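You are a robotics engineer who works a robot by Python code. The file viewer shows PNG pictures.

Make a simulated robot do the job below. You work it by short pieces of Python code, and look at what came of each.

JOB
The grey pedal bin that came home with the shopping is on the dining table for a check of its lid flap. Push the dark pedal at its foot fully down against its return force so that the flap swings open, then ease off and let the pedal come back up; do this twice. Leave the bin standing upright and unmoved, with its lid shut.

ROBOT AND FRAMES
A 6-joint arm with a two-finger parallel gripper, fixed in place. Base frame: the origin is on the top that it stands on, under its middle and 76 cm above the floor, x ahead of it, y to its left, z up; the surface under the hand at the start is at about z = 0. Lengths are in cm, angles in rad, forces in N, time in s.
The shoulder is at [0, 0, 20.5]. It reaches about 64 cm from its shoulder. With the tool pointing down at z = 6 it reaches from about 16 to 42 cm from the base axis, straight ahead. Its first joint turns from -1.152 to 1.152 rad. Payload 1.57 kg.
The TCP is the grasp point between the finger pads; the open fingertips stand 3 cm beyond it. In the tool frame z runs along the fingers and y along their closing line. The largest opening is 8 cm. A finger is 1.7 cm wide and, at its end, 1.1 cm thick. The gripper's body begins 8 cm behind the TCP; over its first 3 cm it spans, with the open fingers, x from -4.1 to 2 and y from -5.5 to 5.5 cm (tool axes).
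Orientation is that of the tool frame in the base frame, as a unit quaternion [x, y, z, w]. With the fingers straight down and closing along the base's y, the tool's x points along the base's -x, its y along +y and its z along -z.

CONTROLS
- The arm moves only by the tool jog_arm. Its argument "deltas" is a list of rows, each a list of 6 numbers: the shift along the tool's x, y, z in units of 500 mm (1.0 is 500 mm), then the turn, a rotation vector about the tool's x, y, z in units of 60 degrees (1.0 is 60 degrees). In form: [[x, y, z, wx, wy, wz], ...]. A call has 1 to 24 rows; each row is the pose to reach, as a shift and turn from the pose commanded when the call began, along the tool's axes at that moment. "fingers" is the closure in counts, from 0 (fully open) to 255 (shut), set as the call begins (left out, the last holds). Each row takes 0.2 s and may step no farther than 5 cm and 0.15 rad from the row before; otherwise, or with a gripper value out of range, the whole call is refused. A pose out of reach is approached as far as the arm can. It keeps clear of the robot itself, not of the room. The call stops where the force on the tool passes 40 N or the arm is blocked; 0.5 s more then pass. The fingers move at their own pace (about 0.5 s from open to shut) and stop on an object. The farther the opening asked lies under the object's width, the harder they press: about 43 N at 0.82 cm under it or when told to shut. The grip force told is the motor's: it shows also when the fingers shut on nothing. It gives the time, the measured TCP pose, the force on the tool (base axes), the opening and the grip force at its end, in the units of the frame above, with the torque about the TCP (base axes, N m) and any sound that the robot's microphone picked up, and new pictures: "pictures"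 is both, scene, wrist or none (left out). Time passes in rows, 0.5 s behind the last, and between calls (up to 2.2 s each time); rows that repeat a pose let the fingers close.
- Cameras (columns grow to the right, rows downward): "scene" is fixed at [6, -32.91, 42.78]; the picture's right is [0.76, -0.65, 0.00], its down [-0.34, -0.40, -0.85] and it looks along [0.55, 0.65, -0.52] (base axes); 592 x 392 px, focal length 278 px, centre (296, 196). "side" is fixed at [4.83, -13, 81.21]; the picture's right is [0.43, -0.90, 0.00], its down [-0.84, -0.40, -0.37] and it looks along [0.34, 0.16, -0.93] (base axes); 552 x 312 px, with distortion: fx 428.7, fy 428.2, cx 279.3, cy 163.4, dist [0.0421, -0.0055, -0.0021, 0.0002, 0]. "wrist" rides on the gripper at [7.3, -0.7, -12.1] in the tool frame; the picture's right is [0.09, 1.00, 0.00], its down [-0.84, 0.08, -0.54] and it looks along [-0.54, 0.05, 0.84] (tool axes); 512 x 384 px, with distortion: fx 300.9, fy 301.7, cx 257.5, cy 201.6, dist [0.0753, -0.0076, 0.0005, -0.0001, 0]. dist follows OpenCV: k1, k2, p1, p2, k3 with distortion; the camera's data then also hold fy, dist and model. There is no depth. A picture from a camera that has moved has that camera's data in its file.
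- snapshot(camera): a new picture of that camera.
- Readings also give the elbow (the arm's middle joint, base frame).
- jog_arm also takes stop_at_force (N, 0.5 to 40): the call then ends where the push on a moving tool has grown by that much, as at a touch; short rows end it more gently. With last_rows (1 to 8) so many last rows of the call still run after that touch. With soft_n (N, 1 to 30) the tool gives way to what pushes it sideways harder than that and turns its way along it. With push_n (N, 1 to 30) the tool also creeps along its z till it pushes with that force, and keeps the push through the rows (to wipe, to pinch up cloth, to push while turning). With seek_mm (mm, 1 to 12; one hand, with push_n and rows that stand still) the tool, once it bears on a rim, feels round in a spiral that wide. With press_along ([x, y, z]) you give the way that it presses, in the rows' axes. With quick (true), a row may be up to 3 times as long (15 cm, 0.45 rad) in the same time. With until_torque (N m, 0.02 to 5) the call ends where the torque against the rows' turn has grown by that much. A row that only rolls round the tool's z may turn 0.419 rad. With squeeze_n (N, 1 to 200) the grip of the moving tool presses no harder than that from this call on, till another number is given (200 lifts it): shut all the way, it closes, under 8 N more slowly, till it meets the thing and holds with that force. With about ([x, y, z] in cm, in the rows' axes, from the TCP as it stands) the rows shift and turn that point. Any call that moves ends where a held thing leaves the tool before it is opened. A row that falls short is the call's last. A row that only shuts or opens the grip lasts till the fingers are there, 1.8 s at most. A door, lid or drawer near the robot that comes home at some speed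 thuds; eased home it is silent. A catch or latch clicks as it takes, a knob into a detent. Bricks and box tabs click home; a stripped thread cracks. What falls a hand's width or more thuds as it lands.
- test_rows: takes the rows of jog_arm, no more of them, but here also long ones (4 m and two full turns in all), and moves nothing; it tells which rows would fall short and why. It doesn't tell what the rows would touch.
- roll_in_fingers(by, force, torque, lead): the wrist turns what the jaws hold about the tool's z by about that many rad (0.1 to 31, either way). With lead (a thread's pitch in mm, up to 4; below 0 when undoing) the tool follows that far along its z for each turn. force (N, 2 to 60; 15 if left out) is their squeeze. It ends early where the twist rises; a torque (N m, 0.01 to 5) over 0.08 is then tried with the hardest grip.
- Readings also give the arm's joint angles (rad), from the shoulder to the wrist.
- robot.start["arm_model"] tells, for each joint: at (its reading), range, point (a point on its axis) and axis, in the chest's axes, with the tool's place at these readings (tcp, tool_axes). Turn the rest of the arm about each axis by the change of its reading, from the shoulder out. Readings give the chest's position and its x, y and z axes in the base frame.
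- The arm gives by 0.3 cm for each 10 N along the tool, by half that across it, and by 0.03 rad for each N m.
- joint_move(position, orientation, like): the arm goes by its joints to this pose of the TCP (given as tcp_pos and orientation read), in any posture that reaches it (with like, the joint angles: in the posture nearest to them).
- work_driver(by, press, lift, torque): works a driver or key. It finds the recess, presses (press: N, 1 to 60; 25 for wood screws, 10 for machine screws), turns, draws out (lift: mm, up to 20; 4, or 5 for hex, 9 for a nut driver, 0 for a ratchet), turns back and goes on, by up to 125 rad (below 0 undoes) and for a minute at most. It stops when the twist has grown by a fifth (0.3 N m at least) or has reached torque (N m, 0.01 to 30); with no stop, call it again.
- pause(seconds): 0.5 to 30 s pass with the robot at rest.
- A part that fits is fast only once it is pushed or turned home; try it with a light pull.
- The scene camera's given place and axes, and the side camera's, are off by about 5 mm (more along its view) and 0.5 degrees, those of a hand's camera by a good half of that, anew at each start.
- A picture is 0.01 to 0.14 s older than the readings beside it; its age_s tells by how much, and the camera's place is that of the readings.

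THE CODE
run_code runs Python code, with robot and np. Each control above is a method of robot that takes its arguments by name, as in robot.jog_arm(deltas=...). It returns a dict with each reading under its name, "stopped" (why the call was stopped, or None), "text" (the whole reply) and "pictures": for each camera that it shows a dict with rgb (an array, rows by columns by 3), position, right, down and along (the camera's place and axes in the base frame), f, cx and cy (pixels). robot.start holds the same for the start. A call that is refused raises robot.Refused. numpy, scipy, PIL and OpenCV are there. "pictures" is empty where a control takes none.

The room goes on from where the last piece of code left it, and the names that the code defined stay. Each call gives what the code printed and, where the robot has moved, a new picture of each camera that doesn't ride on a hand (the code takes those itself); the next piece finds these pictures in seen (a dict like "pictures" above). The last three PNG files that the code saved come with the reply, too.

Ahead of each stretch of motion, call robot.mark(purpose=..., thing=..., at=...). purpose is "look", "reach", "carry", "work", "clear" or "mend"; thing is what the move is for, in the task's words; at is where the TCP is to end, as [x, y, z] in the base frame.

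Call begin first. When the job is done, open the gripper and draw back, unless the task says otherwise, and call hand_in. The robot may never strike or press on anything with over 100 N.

Request:
begin()

```text
The code runs in /workdir/runs/start0.
clock: 0.0
tcp_pos: [27.85, 10.16, 20.43]
orientation: [0.001, 1.0, 0.0, 0.001]
wrist_force: [0.4, 0.3, -0.2]
torque: [0.01, -0.02, 0.0]
gripper_width: 8.01
finger_force: 0.0
joint angles: [-0.494, 0.342, 0.0, 1.306, -0.002, 1.492, 0.496]
elbow: [8.62, 4.9, 41.07]
chest position: [0.09, 0.05, 20.52]
chest axes: [[1.0, -0.0002, 0.0], [0.0002, 1.0, 0.0], [0.0, 0.0, 1.0]]
at 0 s; pictures: scene, side
```

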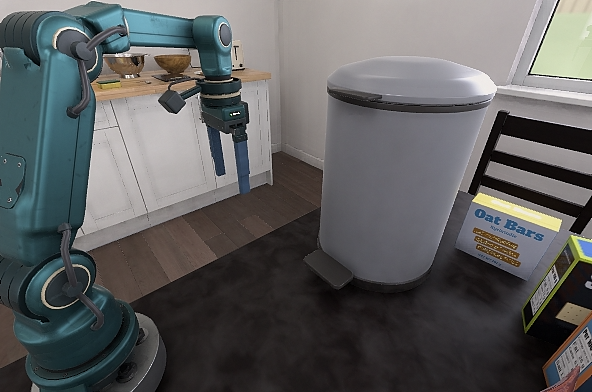

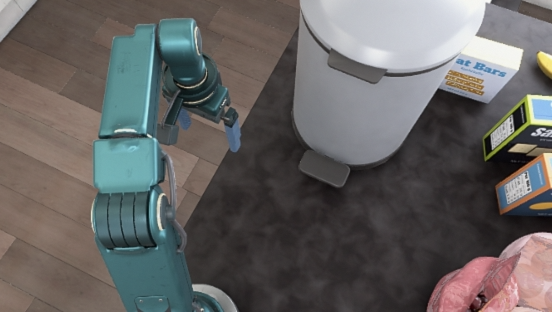

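```python
from PIL import Image
import cv2
print(robot.start.keys())
print(robot.start['arm_model'])
P={}
for c in ['scene','side','wrist']:
    r=robot.snapshot(camera=c)
    p=r['pictures'][c]; P[c]=p
    print(c,{k:v for k,v in p.items() if k!='rgb'})
def crop(p,x0,y0,x1,y1,s,name,gain=1.0):
    im=p['rgb'][y0:y1,x0:x1]
    im=cv2.resize(im,None,fx=s,fy=s,interpolation=cv2.INTER_CUBIC)
    im=np.clip(im.astype(float)*gain,0,255).astype(np.uint8)
    Image.fromarray(im).save(name)
crop(P['scene'],290,220,400,310,8,'a.png',1.8)
crop(P['side'],280,120,390,200,8,'b.png',1.8)
crop(P['wrist'],0,0,512,384,2,'c.png')
```

```text
dict_keys(['stopped', 'text', 'clock', 'tcp_pos', 'orientation', 'wrist_force', 'torque', 'gripper_width', 'finger_force', 'joint angles', 'elbow', 'chest position', 'chest axes', 'pictures', 'arm_model'])
{'at': [-0.49323, 0.34278, 0.0, 1.30551, -0.00105, 1.49173, 0.4955], 'range': [[-1.11701, 1.11701], [-1.46608, 2.05949], [0.0, 0.0], [0.03491, 2.56563], [-2.86234, 2.86234], [-2.00713, 2.00713], [-3.00197, 3.00197]], 'point': [[0.0, 0.0, -10.5], [0.0, 0.0, 0.0], [2.01, 1.08, 6.41], [8.66, 4.66, 20.57], [14.25, 7.66, 22.43], [27.7, 10.3, 21.42], [27.71, 10.3, 15.52]], 'axis': [[0.0, 0.0, -1.0], [-0.4734, 0.8808, 0.0], [0.0, 0.0, 0.0], [-0.4734, 0.8808, 0.0], [0.8782, 0.472, -0.0775], [-0.4735, 0.8808, -0.001], [0.0018, -0.0002, -1.0]], 'slides': [False, False, False, False, False, False, False], 'tcp': [27.74, 10.3, 0.02], 'tool_axes': [[-1.0, 0.0022, -0.0018], [0.0022, 1.0, -0.0002], [0.0018, -0.0002, -1.0]]}
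scene {'position': array([  6.  , -32.91,  42.78]), 'right': array([ 0.7633, -0.646 ,  0.    ]), 'down': array([-0.3357, -0.3966, -0.8544]), 'along': array([ 0.552 ,  0.6522, -0.5196]), 'f': 278.3, 'cx': 296.0, 'cy': 196.0, 'age_s': 0.084}
side {'position': array([  4.83, -13.  ,  81.21]), 'right': array([ 0.4278, -0.9039,  0.    ]), 'down': array([-0.838 , -0.3966, -0.3747]), 'along': array([ 0.3387,  0.1603, -0.9271]), 'f': 428.7, 'cx': 279.3, 'cy': 163.4, 'fy': 428.2, 'dist': array([ 0.0421, -0.0055, -0.0021,  0.0002,  0.    ]), 'model': 'radial', 'age_s': 0.082}
wrist {'position': array([20.32,  9.58, 32.67]), 'right': array([-0.0883,  0.9961, -0.0014]), 'down': array([0.8354, 0.0748, 0.5445]), 'along': array([ 0.5424,  0.0469, -0.8388]), 'f': 300.9, 'cx': 257.5, 'cy': 201.6, 'fy': 301.7, 'dist': array([ 0.0753, -0.0076,  0.0005, -0.0001,  0.    ]), 'model': 'radial', 'age_s': 0.087}
at 0 s; pictures: a.png, b.png, c.png
```

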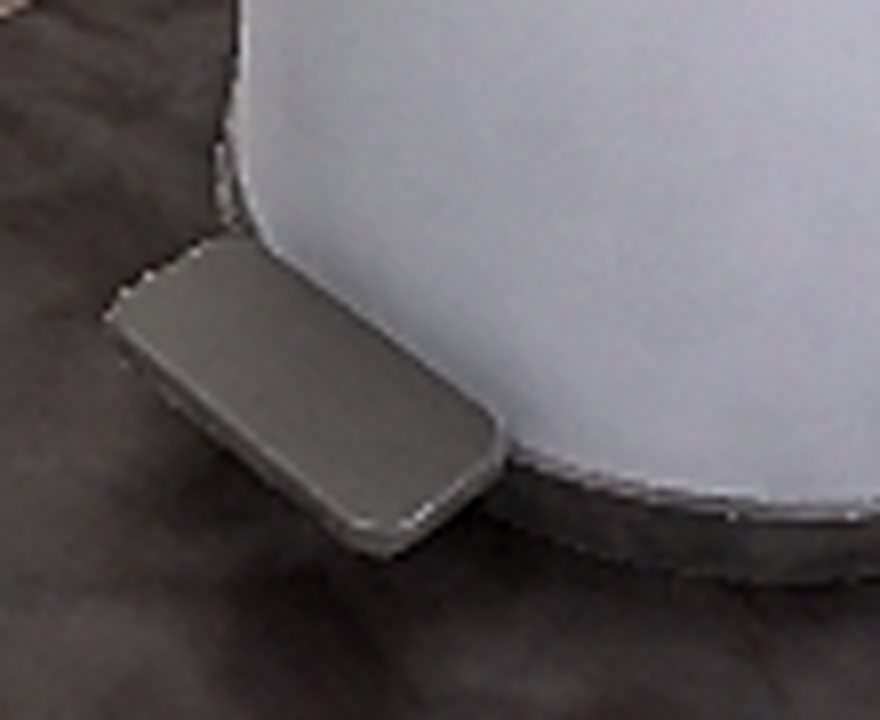

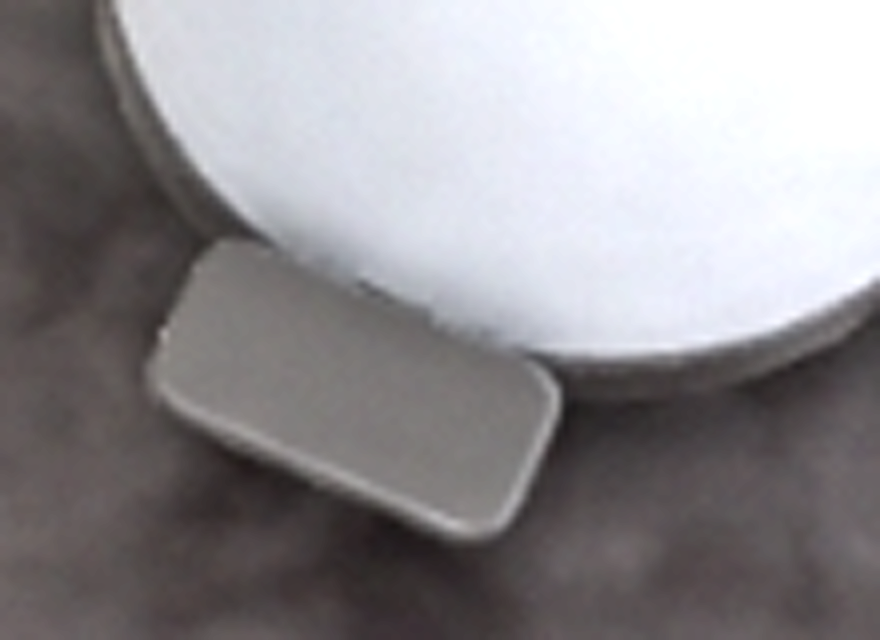

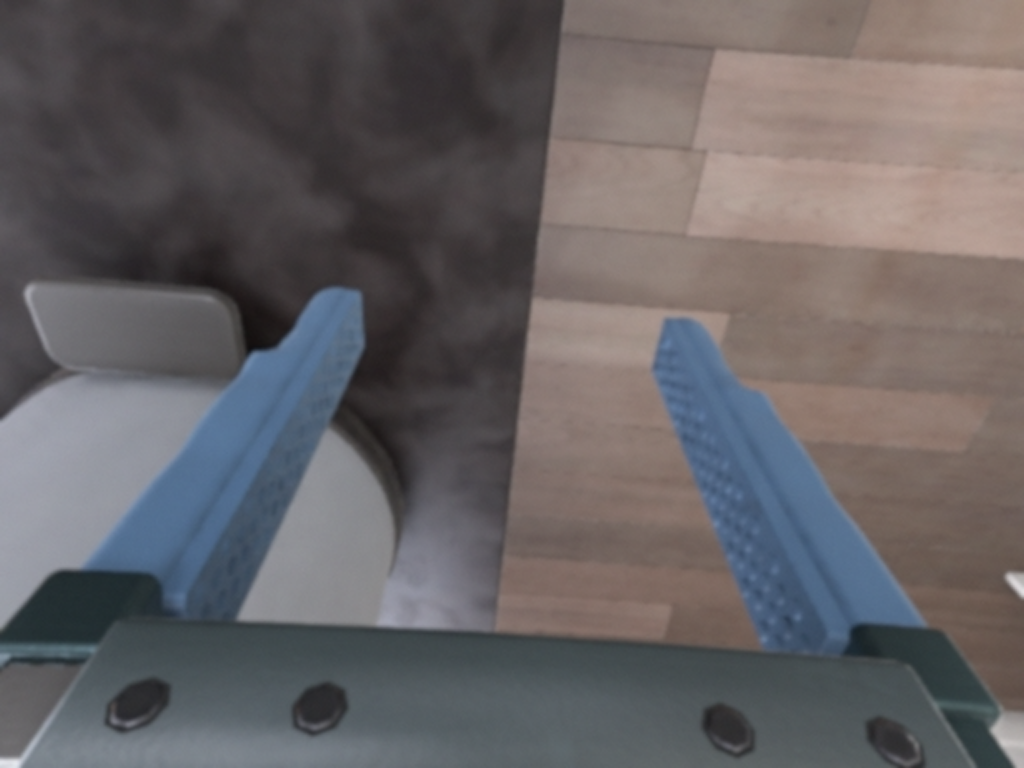

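```python
def ray(p,u,v):
    K=np.array([[p['f'],0,p['cx']],[0,p.get('fy',p['f']),p['cy']],[0,0,1]])
    d=np.array(p.get('dist',np.zeros(5)),float)
    x,y=cv2.undistortPoints(np.array([[[u,v]]],float),K,d)[0,0]
    r=p['right']*x+p['down']*y+p['along']
    return np.array(p['position']),r/np.linalg.norm(r)
def proj(p,X):
    X=np.atleast_2d(X)-p['position']
    C=np.stack([X@p['right'],X@p['down'],X@p['along']],1)
    K=np.array([[p['f'],0,p['cx']],[0,p.get('fy',p['f']),p['cy']],[0,0,1]])
    d=np.array(p.get('dist',np.zeros(5)),float)
    return cv2.projectPoints(C,np.zeros(3),np.zeros(3),K,d)[0][:,0]
def tri(rs):
    A=0;b=0
    for o,d in rs:
        M=np.eye(3)-np.outer(d,d);A=A+M;b=b+M@o
    X=np.linalg.solve(A,b)
    return X,[round(float(np.linalg.norm(np.cross(X-o,d))),2) for o,d in rs]
sc=[(100,318),(378,543),(520,425),(232,228)]
si=[(140,385),(490,548),(572,378),(215,225)]
wr=[(228,292),(20,285),(56,370),(245,378)]
for a,b,c in zip(sc,si,wr):
    rs=[ray(P['scene'],290+a[0]/8,220+a[1]/8),ray(P['side'],280+b[0]/8,120+b[1]/8),ray(P['wrist'],c[0]/2,c[1]/2)]
    print(tri(rs),tri(rs[:2]))
crop(P['scene'],290,40,520,310,4,'a.png',1.3)
crop(P['side'],270,0,510,200,4,'b.png',1.1)
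crop(P['scene'],130,0,290,210,5,'c.png',1.3)
```

```text
(array([33.21208513, -3.35810178,  4.23946987]), [0.55, 0.33, 0.26]) (array([33.43934908, -3.04359979,  3.55652717]), [0.39, 0.39])
(array([ 33.21774256, -12.50151787,   4.54877964]), [0.65, 0.03, 0.66]) (array([ 33.2202541 , -12.32774361,   3.82467549]), [0.28, 0.28])
(array([ 37.95580882, -12.47266737,   4.64246488]), [0.53, 0.15, 0.47]) (array([ 37.83900102, -12.44403134,   4.3717139 ]), [0.31, 0.31])
(array([37.85985804, -3.2342958 ,  4.40711652]), [0.6, 0.24, 0.37]) (array([38.0400493 , -2.96815888,  3.75155098]), [0.38, 0.38])
at 0 s; pictures: a.png, b.png, c.png
```

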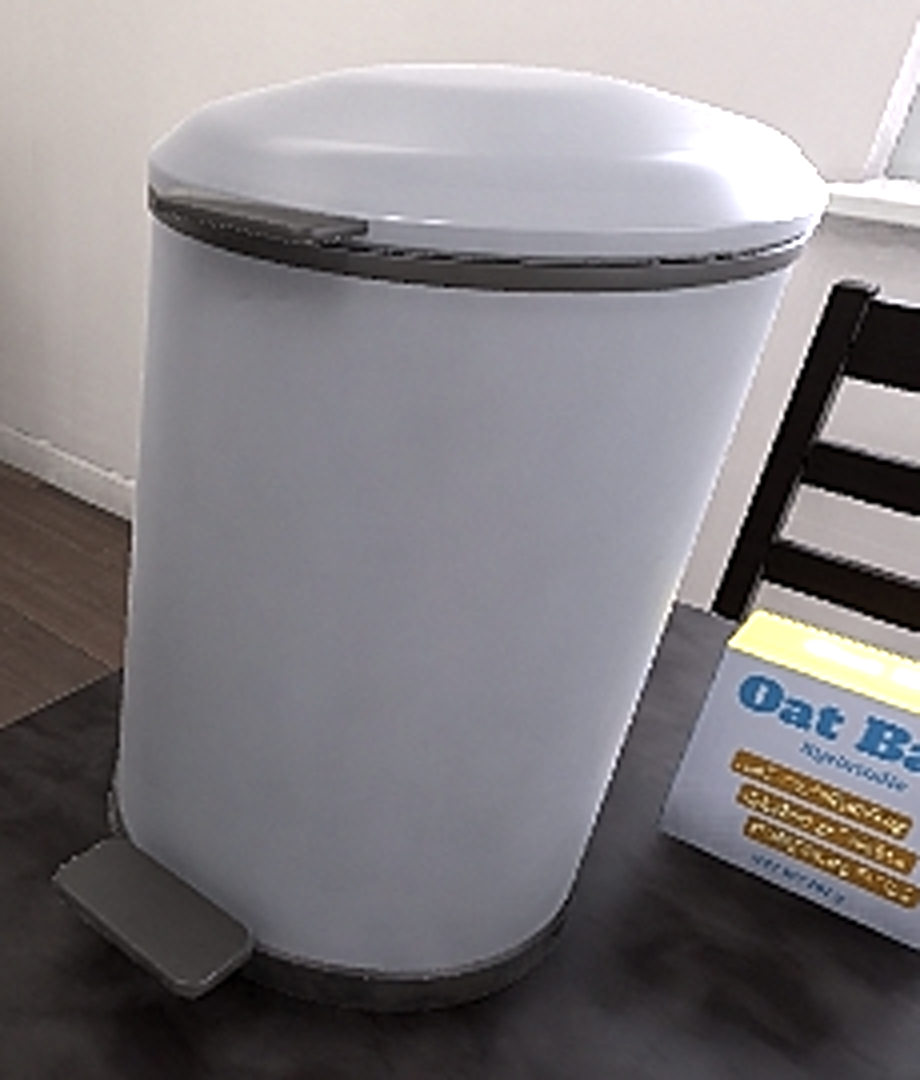

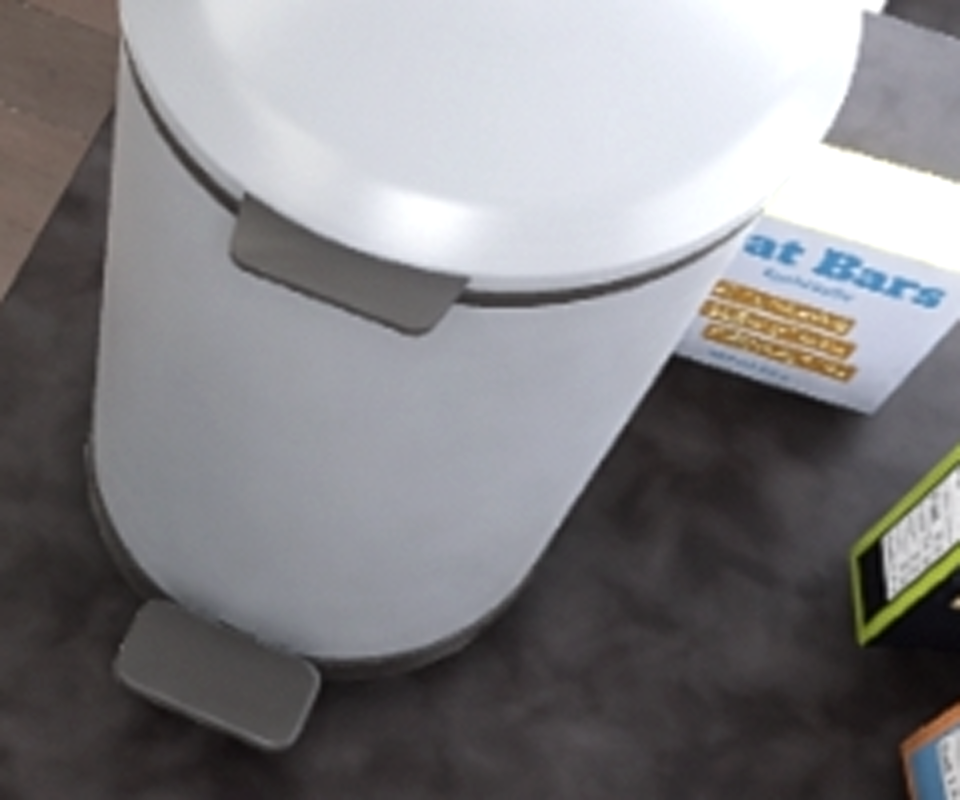

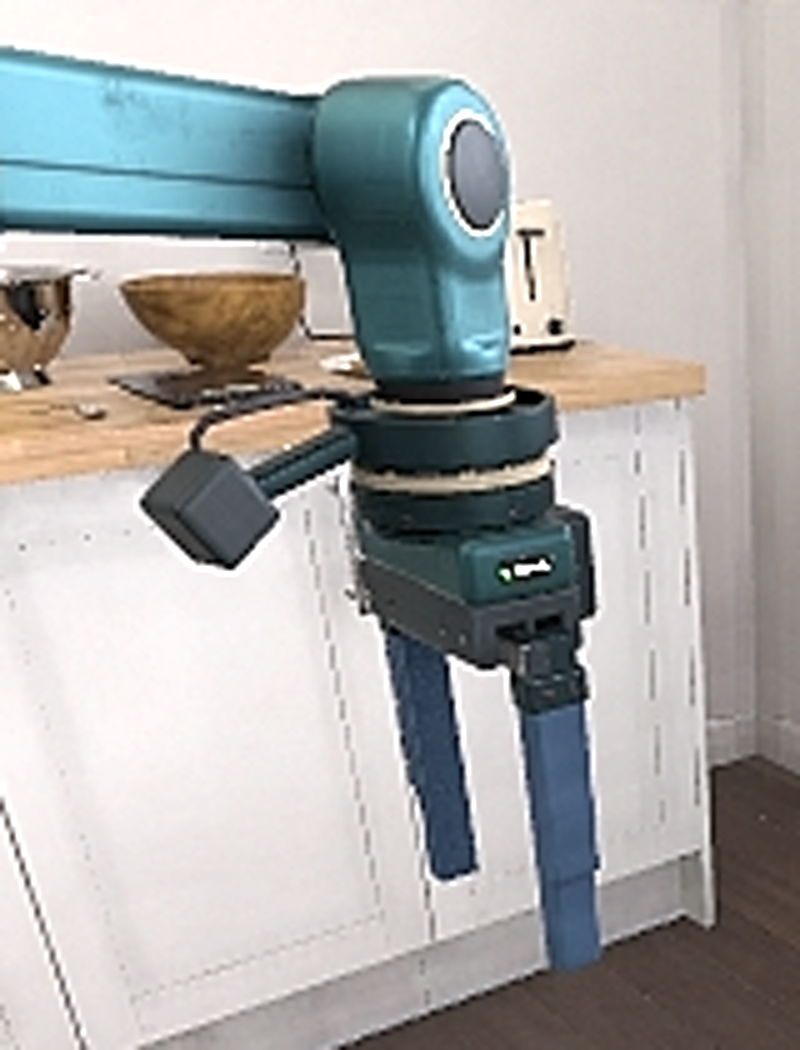

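```python
from scipy.spatial.transform import Rotation as Rot, Slerp
print('tab',tri([ray(P['scene'],290+325/4,40+232/4),ray(P['side'],270+430/4,338/4)]))
print('tab',tri([ray(P['scene'],290+152/4,40+195/4),ray(P['side'],270+228/4,260/4)]))
def onz(p,u,v,z):
    o,d=ray(p,u,v);return o+d*(z-o[2])/d[2]
for a in [(260,990),(380,1012),(470,1000),(540,965),(567,930)]:
    print('base sc',onz(P['scene'],290+a[0]/4,40+a[1]/4,0).round(1))
for a in [(88,500),(130,590),(340,682),(440,662),(500,612)]:
    print('base si',onz(P['side'],270+a[0]/4,a[1]/4,0).round(1))
R0=Rot.from_quat(robot.start['orientation']);p0=np.array(robot.start['tcp_pos'])
tilt=np.radians(18)
Rt=Rot.from_rotvec([0,-tilt,0])*Rot.from_quat([0,1,0,0])
print(Rt.as_matrix().round(3))
zt=Rt.as_matrix()[:,2]
def rows_from(pc,Rc,poses):
    out=[]
    for p,R in poses:
        out.append(list(Rc.inv().apply(np.array(p)-pc)/50)+list((Rc.inv()*R).as_rotvec()/np.radians(60)))
    return [[float(x) for x in r] for r in out]
tip=np.array([35.0,-7.9,7.0])
p1=tip-3*zt
print(p1)
print(robot.test_rows(deltas=rows_from(p0,R0,[(p1,Rt),(p1-[0,0,6],Rt)]))['text'])
```

```text
tab (array([ 36.40856426, -11.53765147,  35.2100225 ]), [0.03, 0.03])
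tab (array([36.03245134, -4.66931999, 35.46897146]), [0.23, 0.23])
base sc [ 38.2 -12.3   0. ]
base sc [ 41.5 -16.8   0. ]
base sc [ 45.4 -19.2   0. ]
base sc [ 50.  -20.2   0. ]
base sc [ 53.2 -20.    0. ]
base si [43.6  2.4  0. ]
base si [39.8 -1.8  0. ]
base si [ 39.7 -13.5   0. ]
base si [ 42.8 -17.7   0. ]
base si [ 46.8 -19.5   0. ]
[[-0.951  0.     0.309]
 [ 0.     1.     0.   ]
 [-0.309  0.    -0.951]]
[34.07294902 -7.9         9.85316955]
every row is in reach
at 0 s; pictures: scene, side
```

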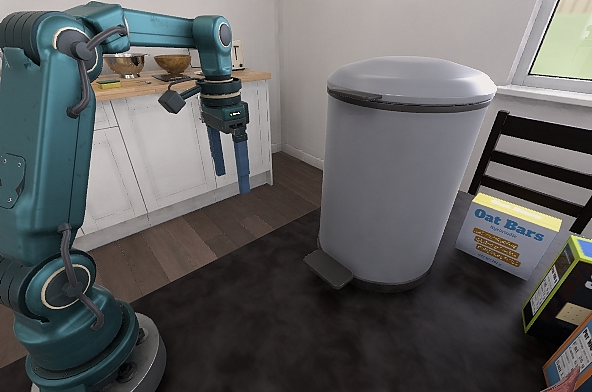

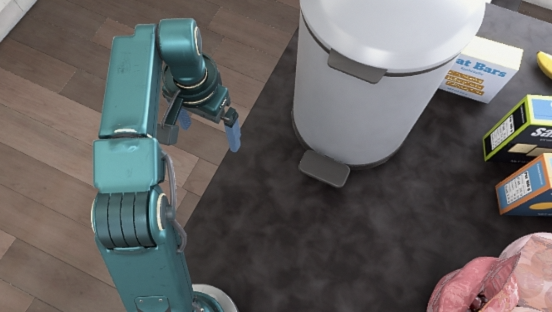

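```python
def show(r):
    print({k:r[k] for k in ['clock','tcp_pos','orientation','wrist_force','torque','gripper_width','stopped']})
tip=np.array([35.0,-7.9,6.0]); p1=tip-3*zt
N=12
sl=Slerp([0,1],Rot.concatenate([R0,Rt]))
ctrl=p1+np.array([-0.5,0,6.0])
poses=[]
for i in range(1,N+1):
    t=i/N;s=t*t*(3-2*t)
    poses.append(((1-s)**2*p0+2*s*(1-s)*ctrl+s*s*p1,sl(s)))
robot.mark(purpose='reach',thing='dark pedal of the pedal bin',at=[float(x) for x in p1])
r=robot.jog_arm(deltas=rows_from(p0,R0,poses),fingers=255,pictures='wrist')
print(r['text'])
W=r['pictures']['wrist']
crop(W,0,0,512,384,2,'c.png',1.3)
print(proj(W,np.array([[33.2,-3.3,4.3],[33.2,-12.5,4.3],[37.9,-12.5,4.3],[37.9,-3.3,4.3]]))*2)
```

```text
clock: 2.9
tcp_pos: [33.94, -7.72, 8.84]
orientation: [-0.001, 0.988, -0.002, 0.155]
wrist_force: [0.6, 0.5, 0.2]
torque: [0.02, 0.02, -0.01]
gripper_width: 0.01
finger_force: 33.2
joint angles: [0.131, 0.449, 0.0, 1.812, 0.068, 0.574, -0.185]
elbow: [11.85, -1.56, 39.78]
joints allow a turn about the tool's z of: [3.142, -2.793]
chest position: [0.09, 0.05, 20.52]
chest axes: [[1.0, 0.0, 0.0], [0.0, 1.0, 0.0], [0.0, 0.0, 1.0]]
[[686.58465022 258.27216719]
 [349.52571211 225.35074542]
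 [367.58197816 348.68710166]
 [642.49291749 372.69851301]]
at 3 s; pictures: scene, side, c.png
```

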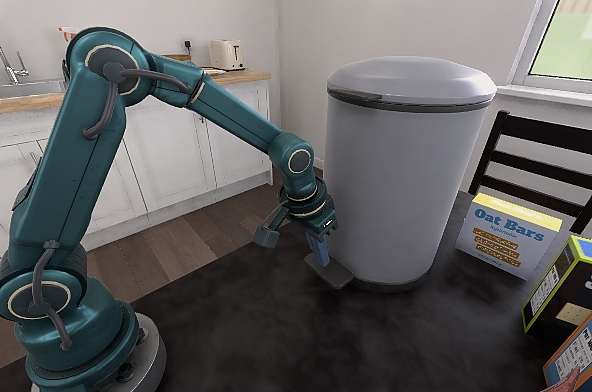

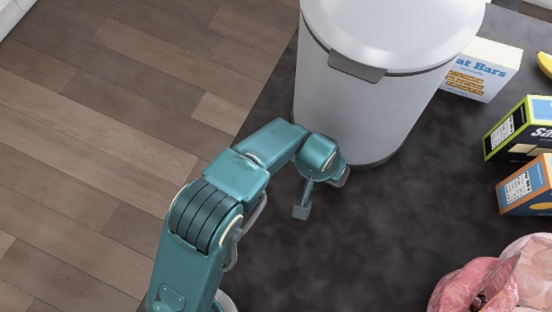

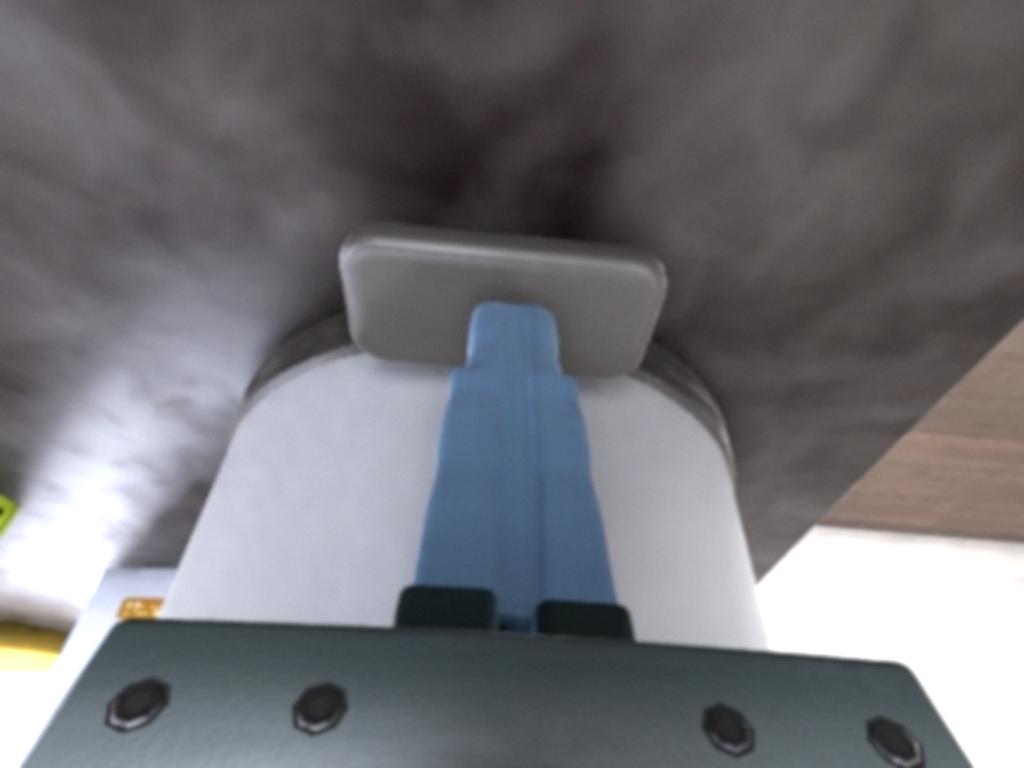

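```python
w2=[(672,266),(336,238),(356,355),(640,380)]
for a,b,c,d in zip(sc,si,wr,w2):
    rs=[ray(P['scene'],290+a[0]/8,220+a[1]/8),ray(P['side'],280+b[0]/8,120+b[1]/8),ray(P['wrist'],c[0]/2,c[1]/2),ray(W,d[0]/2,d[1]/2)]
    print(tri(rs),tri(rs[2:]))
Rm=Rot.from_quat(r['orientation']);pm=np.array(r['tcp_pos'])
print(proj(W,pm+Rm.apply([[0.85,0,3],[0.85,1.1,3],[0.85,-1.1,3]]))*2, pm+Rm.apply([0.85,0,3]))
crop(seen['scene'],240,120,400,310,5,'a.png',1.6)
crop(seen['side'],270,100,400,230,6,'b.png',1.4)
```

```text
(array([33.27476005, -3.4327626 ,  4.26488073]), [0.63, 0.29, 0.17, 0.28]) (array([33.4925172 , -3.58787686,  4.23582817]), [0.04, 0.04])
(array([ 33.19941754, -12.57113208,   4.67626845]), [0.71, 0.1, 0.61, 0.24]) (array([ 33.98608565, -13.07511734,   4.11196667]), [0.17, 0.17])
(array([ 37.91062013, -12.56170544,   4.67794029]), [0.54, 0.09, 0.5, 0.24]) (array([ 38.87316489, -13.13897222,   3.89162232]), [0.13, 0.13])
(array([37.87352596, -3.27953889,  4.47638008]), [0.66, 0.2, 0.31, 0.18]) (array([38.1631834 , -3.36740219,  4.48244301]), [0.07, 0.07])
[[522.09379593 302.28770409]
 [562.50271967 305.81987618]
 [481.4067972  298.66470764]] [34.04952924 -7.73313032  5.72385961]
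at 3 s; pictures: a.png, b.png
```

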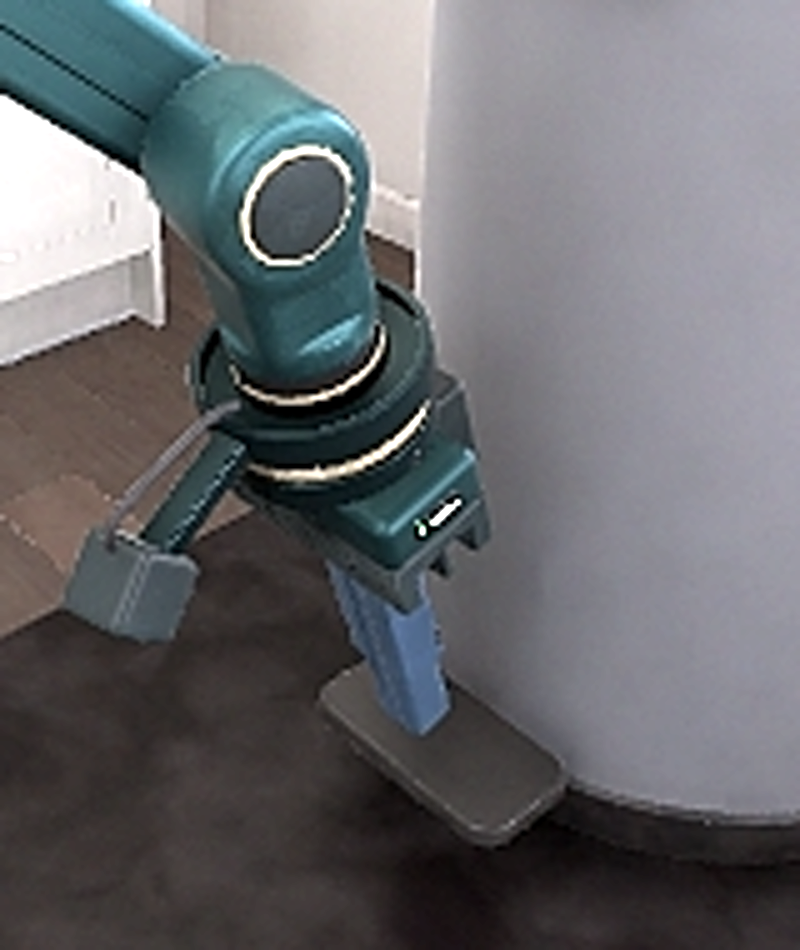

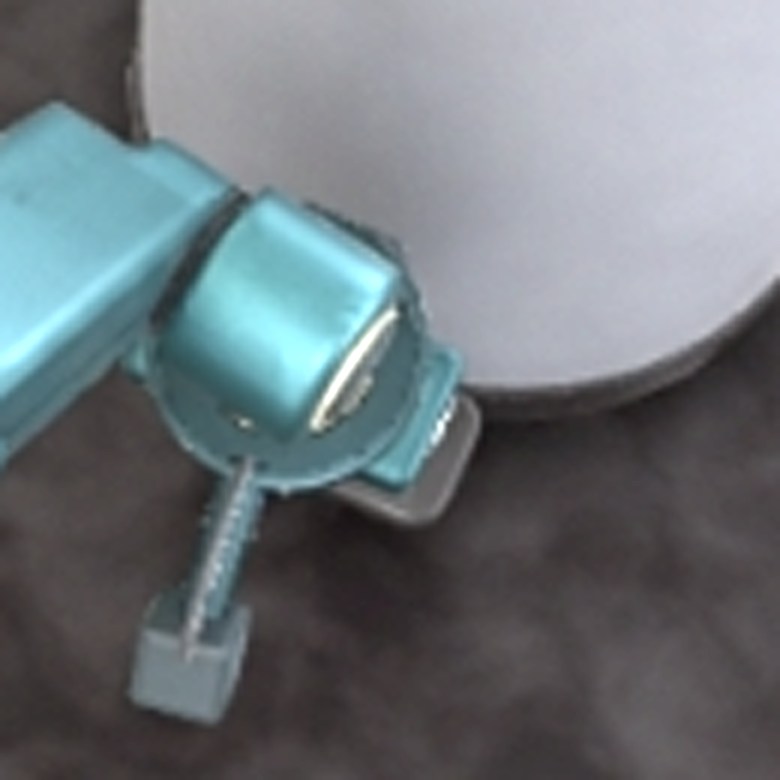

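```python
pc=p1.copy()
xy=p1[:2]+[0.9,-0.25]
path=[[p1[0]+0.5,p1[1]-0.15,8.45],[*xy,7.9],[*xy,7.5],[*xy,7.15],[*xy,6.8],[*xy,6.45],[*xy,6.1]]
robot.mark(purpose='work',thing='dark pedal: first push down',at=[float(x) for x in path[-1]])
r=robot.jog_arm(deltas=rows_from(pc,Rt,[(p,Rt) for p in path]),stop_at_force=25,pictures='wrist')
print(r['text'])
crop(r['pictures']['wrist'],0,0,512,384,2,'c.png',1.3)
```

```text
clock: 5.0
tcp_pos: [34.88, -8.12, 6.82]
orientation: [-0.002, 0.988, -0.002, 0.155]
wrist_force: [-4.8, -1.4, 12.7]
torque: [-0.08, 0.13, 0.0]
gripper_width: 0.01
finger_force: 33.4
joint angles: [0.136, 0.536, 0.0, 1.791, 0.077, 0.506, -0.202]
elbow: [13.61, -2.1, 38.73]
joints allow a turn about the tool's z of: [3.142, -2.793]
chest position: [0.09, 0.05, 20.52]
chest axes: [[1.0, 0.0, 0.0001], [0.0, 1.0, 0.0], [-0.0001, 0.0, 1.0]]
at 5 s; pictures: scene, side, c.png
```

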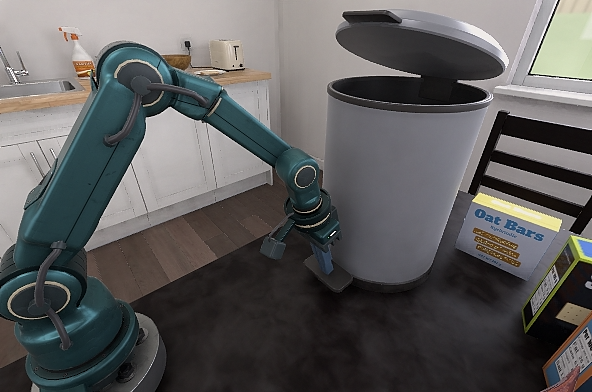

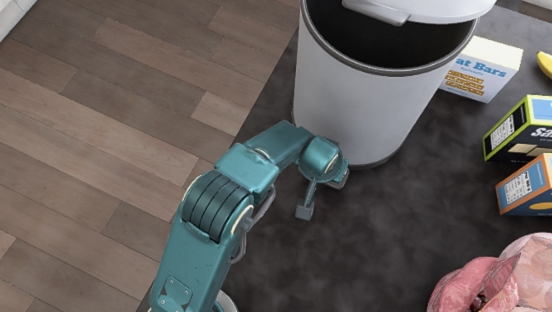

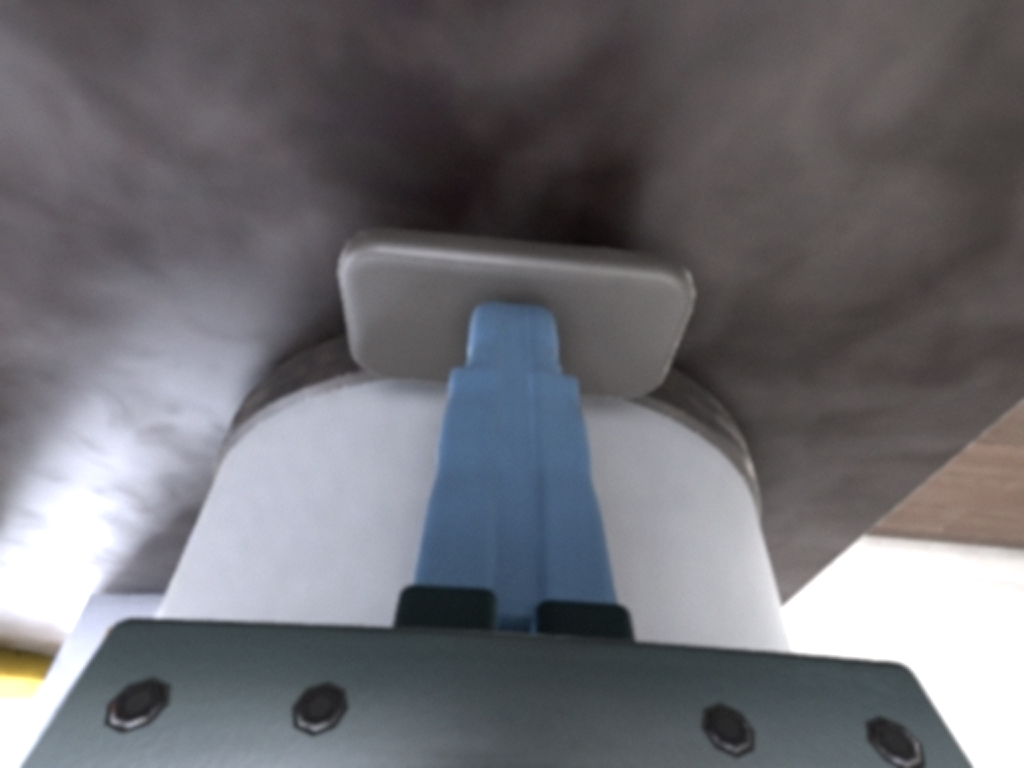

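```python
pc=np.array(path[-1])
n=12
path=[pc+np.array([-0.3*min(1,i/7),-0.04*min(1,i/7),-3.1*i/n]) for i in range(1,n+1)]
robot.mark(purpose='work',thing='dark pedal: first push down',at=[34.7,-8.15,4.6])
r=robot.jog_arm(deltas=rows_from(pc,Rt,[(p,Rt) for p in path]),stop_at_force=11,pictures='wrist')
print(r['text'])
crop(r['pictures']['wrist'],0,0,512,384,2,'c.png',1.3)
```

```text
clock: 7.8
tcp_pos: [34.76, -7.94, 4.54]
orientation: [-0.002, 0.986, -0.003, 0.164]
wrist_force: [-1.3, 1.1, 1.8]
torque: [0.02, -0.01, -0.02]
gripper_width: 0.01
finger_force: 33.8
joint angles: [0.14, 0.585, 0.0, 1.833, 0.108, 0.398, -0.236]
elbow: [14.24, -2.13, 38.11]
joints allow a turn about the tool's z of: [3.142, -2.793]
chest position: [0.09, 0.05, 20.52]
chest axes: [[1.0, 0.0, 0.0], [0.0, 1.0, 0.0], [0.0, 0.0, 1.0]]
heard: click
stopped in row 11: the force on the tool changed by as much as was asked; the commanded pose now lies on the row's line, as far along as the tool got
at 8 s; pictures: scene, side, c.png
```

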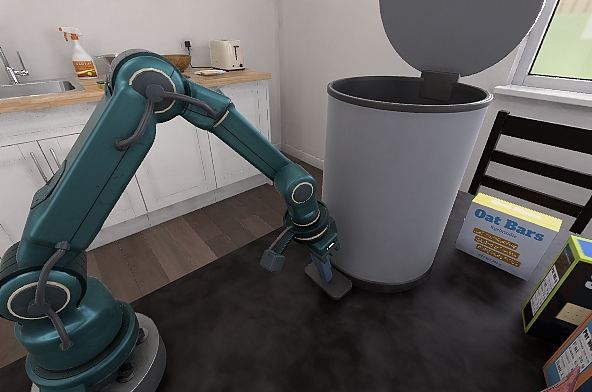

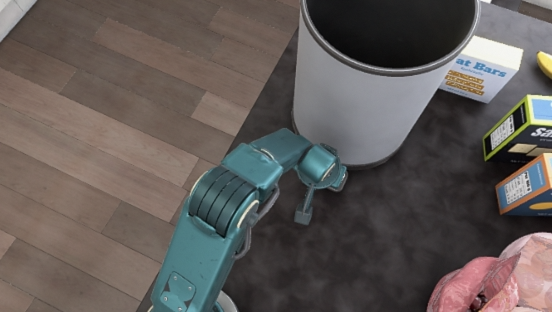

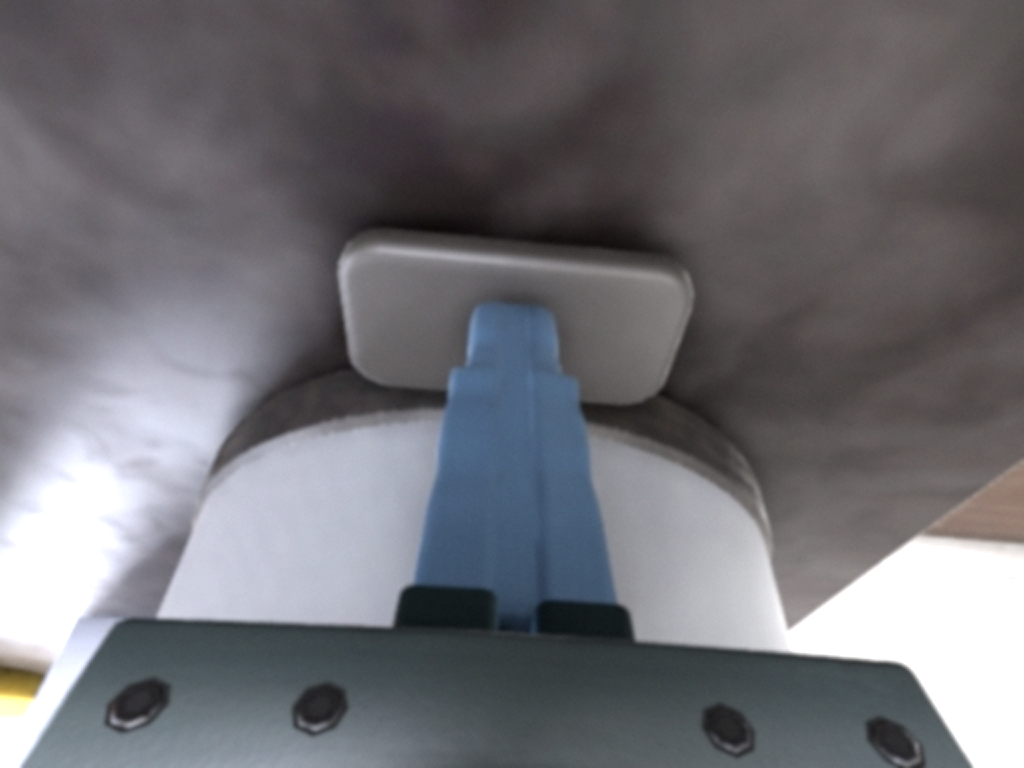

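```python
S1=seen['scene']
robot.mark(purpose='work',thing='dark pedal: first push, fully down',at=[34.75,-7.95,4.45])
def rel(ds): return [[float(x) for x in list(Rt.inv().apply(d)/50)+[0,0,0]] for d in ds]
r=robot.jog_arm(deltas=rel([[0,0,-0.25],[0,0,-0.5]]),pictures='wrist')
print(r['text'])
crop(r['pictures']['wrist'],0,0,512,384,2,'c.png',1.3)
```

```text
clock: 8.8
tcp_pos: [34.76, -7.95, 4.5]
orientation: [-0.002, 0.986, -0.002, 0.164]
wrist_force: [-3.3, 1.3, 13.5]
torque: [0.05, 0.09, 0.02]
gripper_width: 0.01
finger_force: 33.5
joint angles: [0.141, 0.586, 0.0, 1.834, 0.112, 0.396, -0.239]
elbow: [14.39, -1.92, 38.33]
joints allow a turn about the tool's z of: [3.142, -2.793]
chest position: [0.09, 0.05, 20.52]
chest axes: [[1.0, 0.0, 0.0001], [0.0, 1.0, 0.0], [-0.0001, 0.0, 1.0]]
at 9 s; pictures: scene, side, c.png
```

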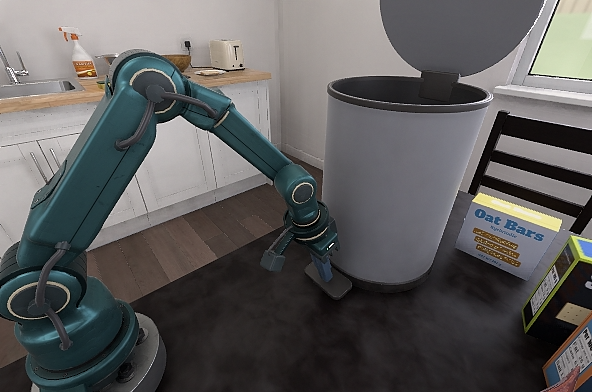

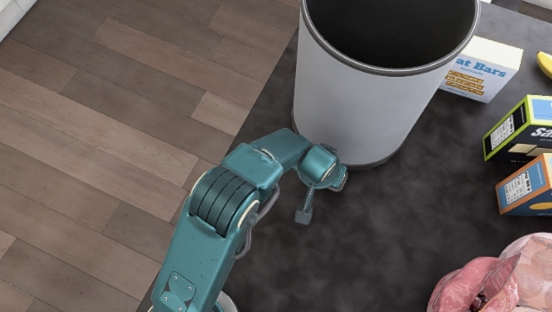

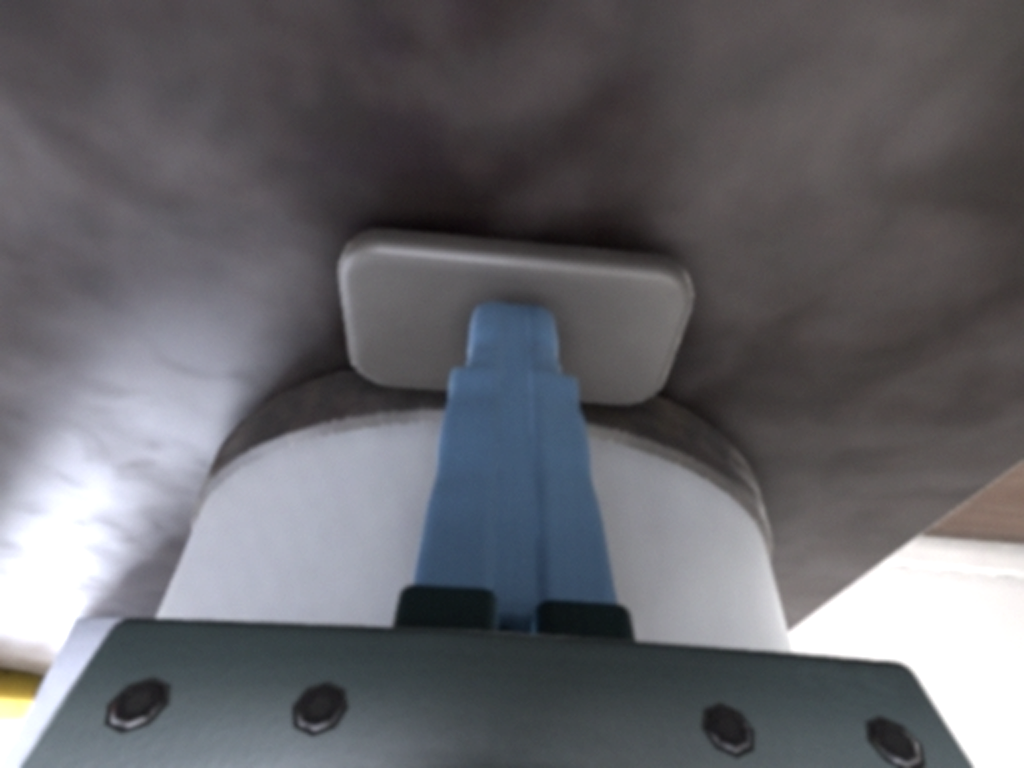

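```python
robot.mark(purpose='work',thing='dark pedal: ease off and let it come up',at=[34.85,-8.0,8.3])
n=14
r=robot.jog_arm(deltas=rel([[0.15*i/n,0,4.3*i/n] for i in range(1,n+1)]),pictures='wrist')
print(r['text'])
crop(r['pictures']['wrist'],0,0,512,384,2,'c.png',1.3)
```

```text
clock: 11.9
tcp_pos: [34.83, -8.19, 8.4]
orientation: [-0.002, 0.987, -0.003, 0.163]
wrist_force: [-0.3, 0.0, -0.8]
torque: [-0.03, -0.01, -0.01]
gripper_width: 0.01
finger_force: 33.3
joint angles: [0.14, 0.487, 0.0, 1.782, 0.079, 0.548, -0.202]
elbow: [12.53, -1.9, 39.69]
joints allow a turn about the tool's z of: [3.142, -2.793]
chest position: [0.09, 0.05, 20.52]
chest axes: [[1.0, 0.0, 0.0], [0.0, 1.0, 0.0], [0.0, 0.0, 1.0]]
heard: thud
at 12 s; pictures: scene, side, c.png
```

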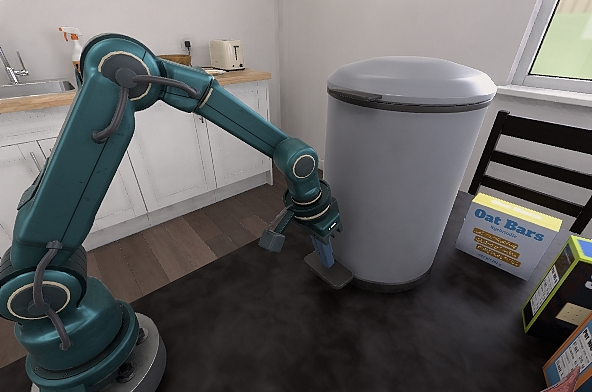

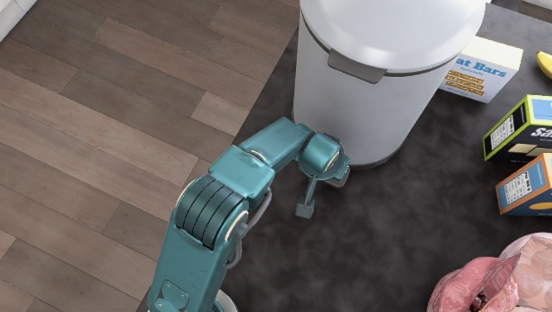

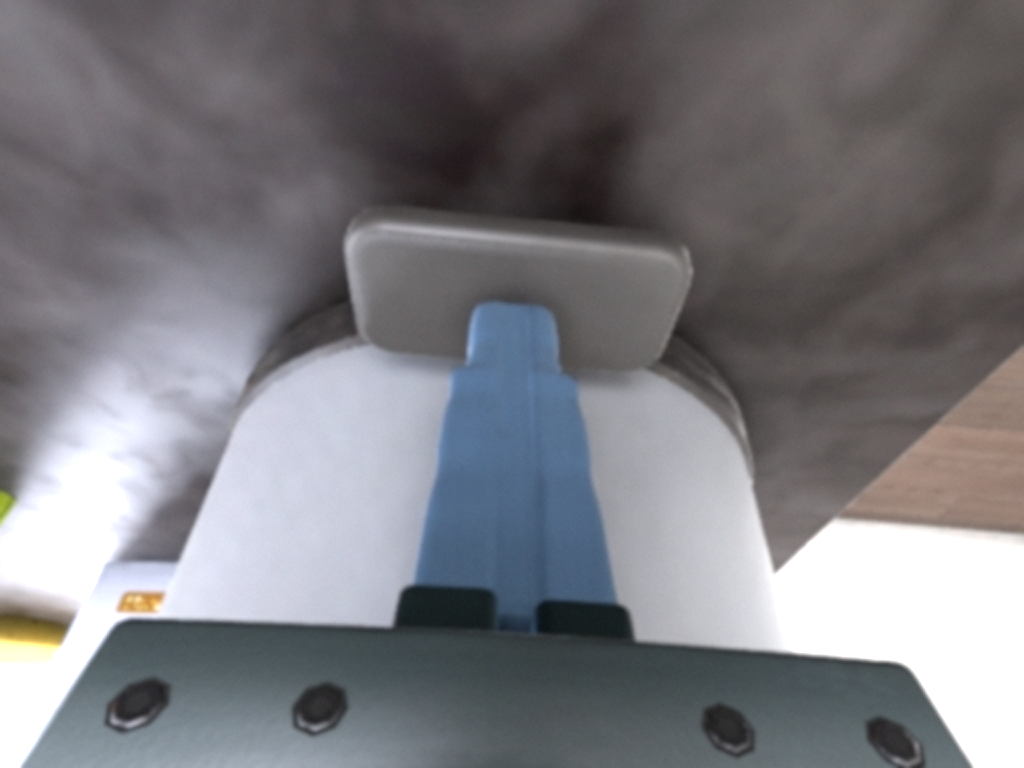

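```python
robot.mark(purpose='work',thing='dark pedal: second push, fully down',at=[34.75,-8.0,4.5])
dz=[0.45,0.85,1.2,1.55,1.9,2.25,2.6,2.95,3.3,3.6,3.9,4.15,4.35,4.5]
r=robot.jog_arm(deltas=rel([[-0.15*d/4.5,0,-d] for d in dz]),stop_at_force=30,pictures='wrist')
print(r['text'])
crop(r['pictures']['wrist'],0,0,512,384,2,'c.png',1.3)
```

```text
clock: 15.0
tcp_pos: [34.86, -8.14, 4.67]
orientation: [-0.002, 0.986, -0.004, 0.169]
wrist_force: [0.0, 0.0, 17.4]
torque: [0.0, -0.02, -0.01]
gripper_width: 0.01
finger_force: 33.8
joint angles: [0.138, 0.585, 0.0, 1.841, 0.106, 0.379, -0.234]
elbow: [14.15, -1.83, 38.22]
joints allow a turn about the tool's z of: [3.142, -2.793]
chest position: [0.09, 0.05, 20.52]
chest axes: [[1.0, 0.0, 0.0002], [0.0, 1.0, 0.0], [-0.0002, 0.0, 1.0]]
heard: click
at 15 s; pictures: scene, side, c.png
```

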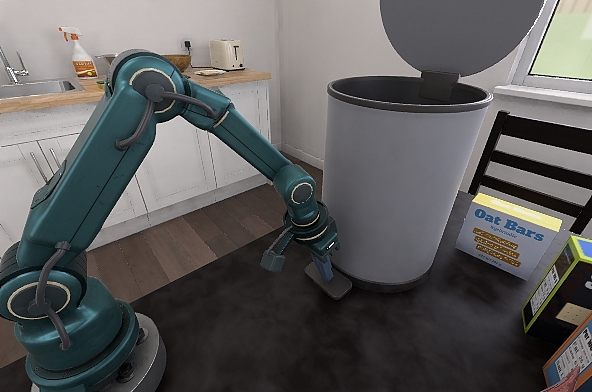

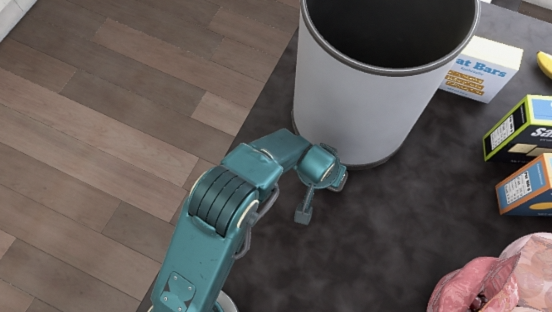

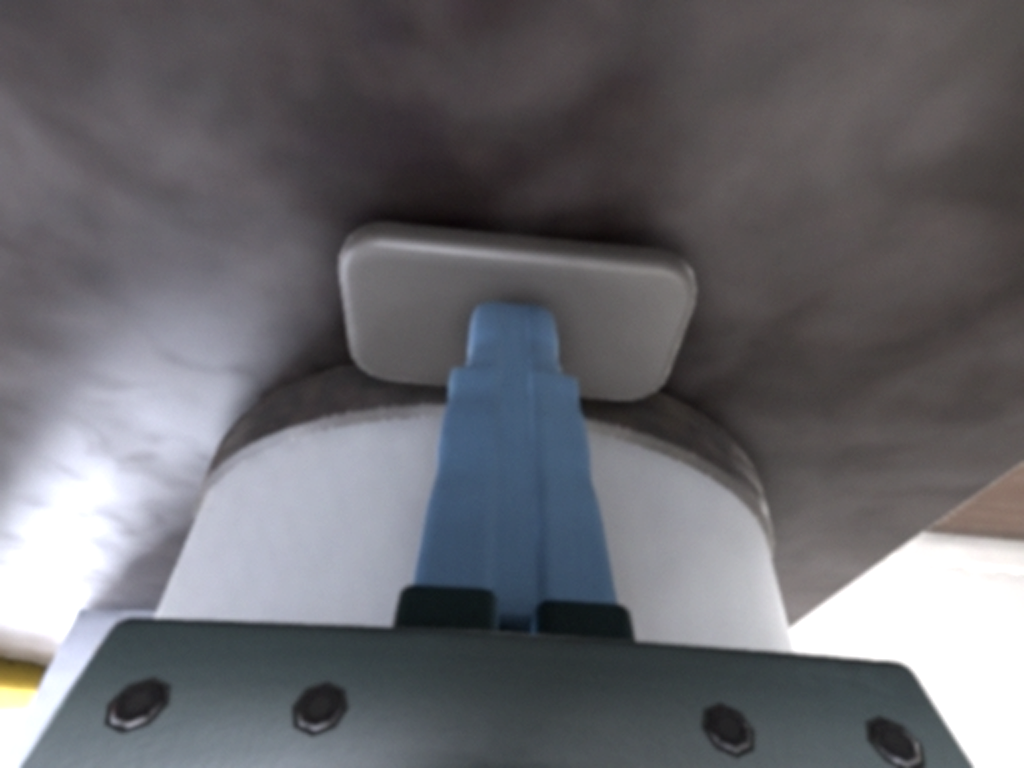

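```python
robot.mark(purpose='work',thing='dark pedal: ease off and let it come up',at=[34.85,-8.15,8.4])
dz=np.cumsum([0.4]*5+[0.3,0.2,0.14]+[0.09]*13+[0.15,0.25,0.35])
r=robot.jog_arm(deltas=rel([[0.15*d/4.5,0,d] for d in dz]),pictures='wrist')
print(r['text'])
crop(r['pictures']['wrist'],0,0,512,384,2,'c.png',1.3)
```

```text
clock: 20.3
tcp_pos: [34.93, -7.98, 8.36]
orientation: [-0.002, 0.986, -0.002, 0.165]
wrist_force: [-0.4, 0.0, 0.4]
torque: [-0.05, -0.01, -0.02]
gripper_width: 0.01
finger_force: 33.6
joint angles: [0.138, 0.485, 0.0, 1.78, 0.077, 0.552, -0.201]
elbow: [12.33, -1.76, 39.64]
joints allow a turn about the tool's z of: [3.142, -2.793]
chest position: [0.09, 0.05, 20.52]
chest axes: [[1.0, 0.0, 0.0], [0.0, 1.0, 0.0], [0.0, 0.0, 1.0]]
heard: thud
at 20 s; pictures: scene, side, c.png
```

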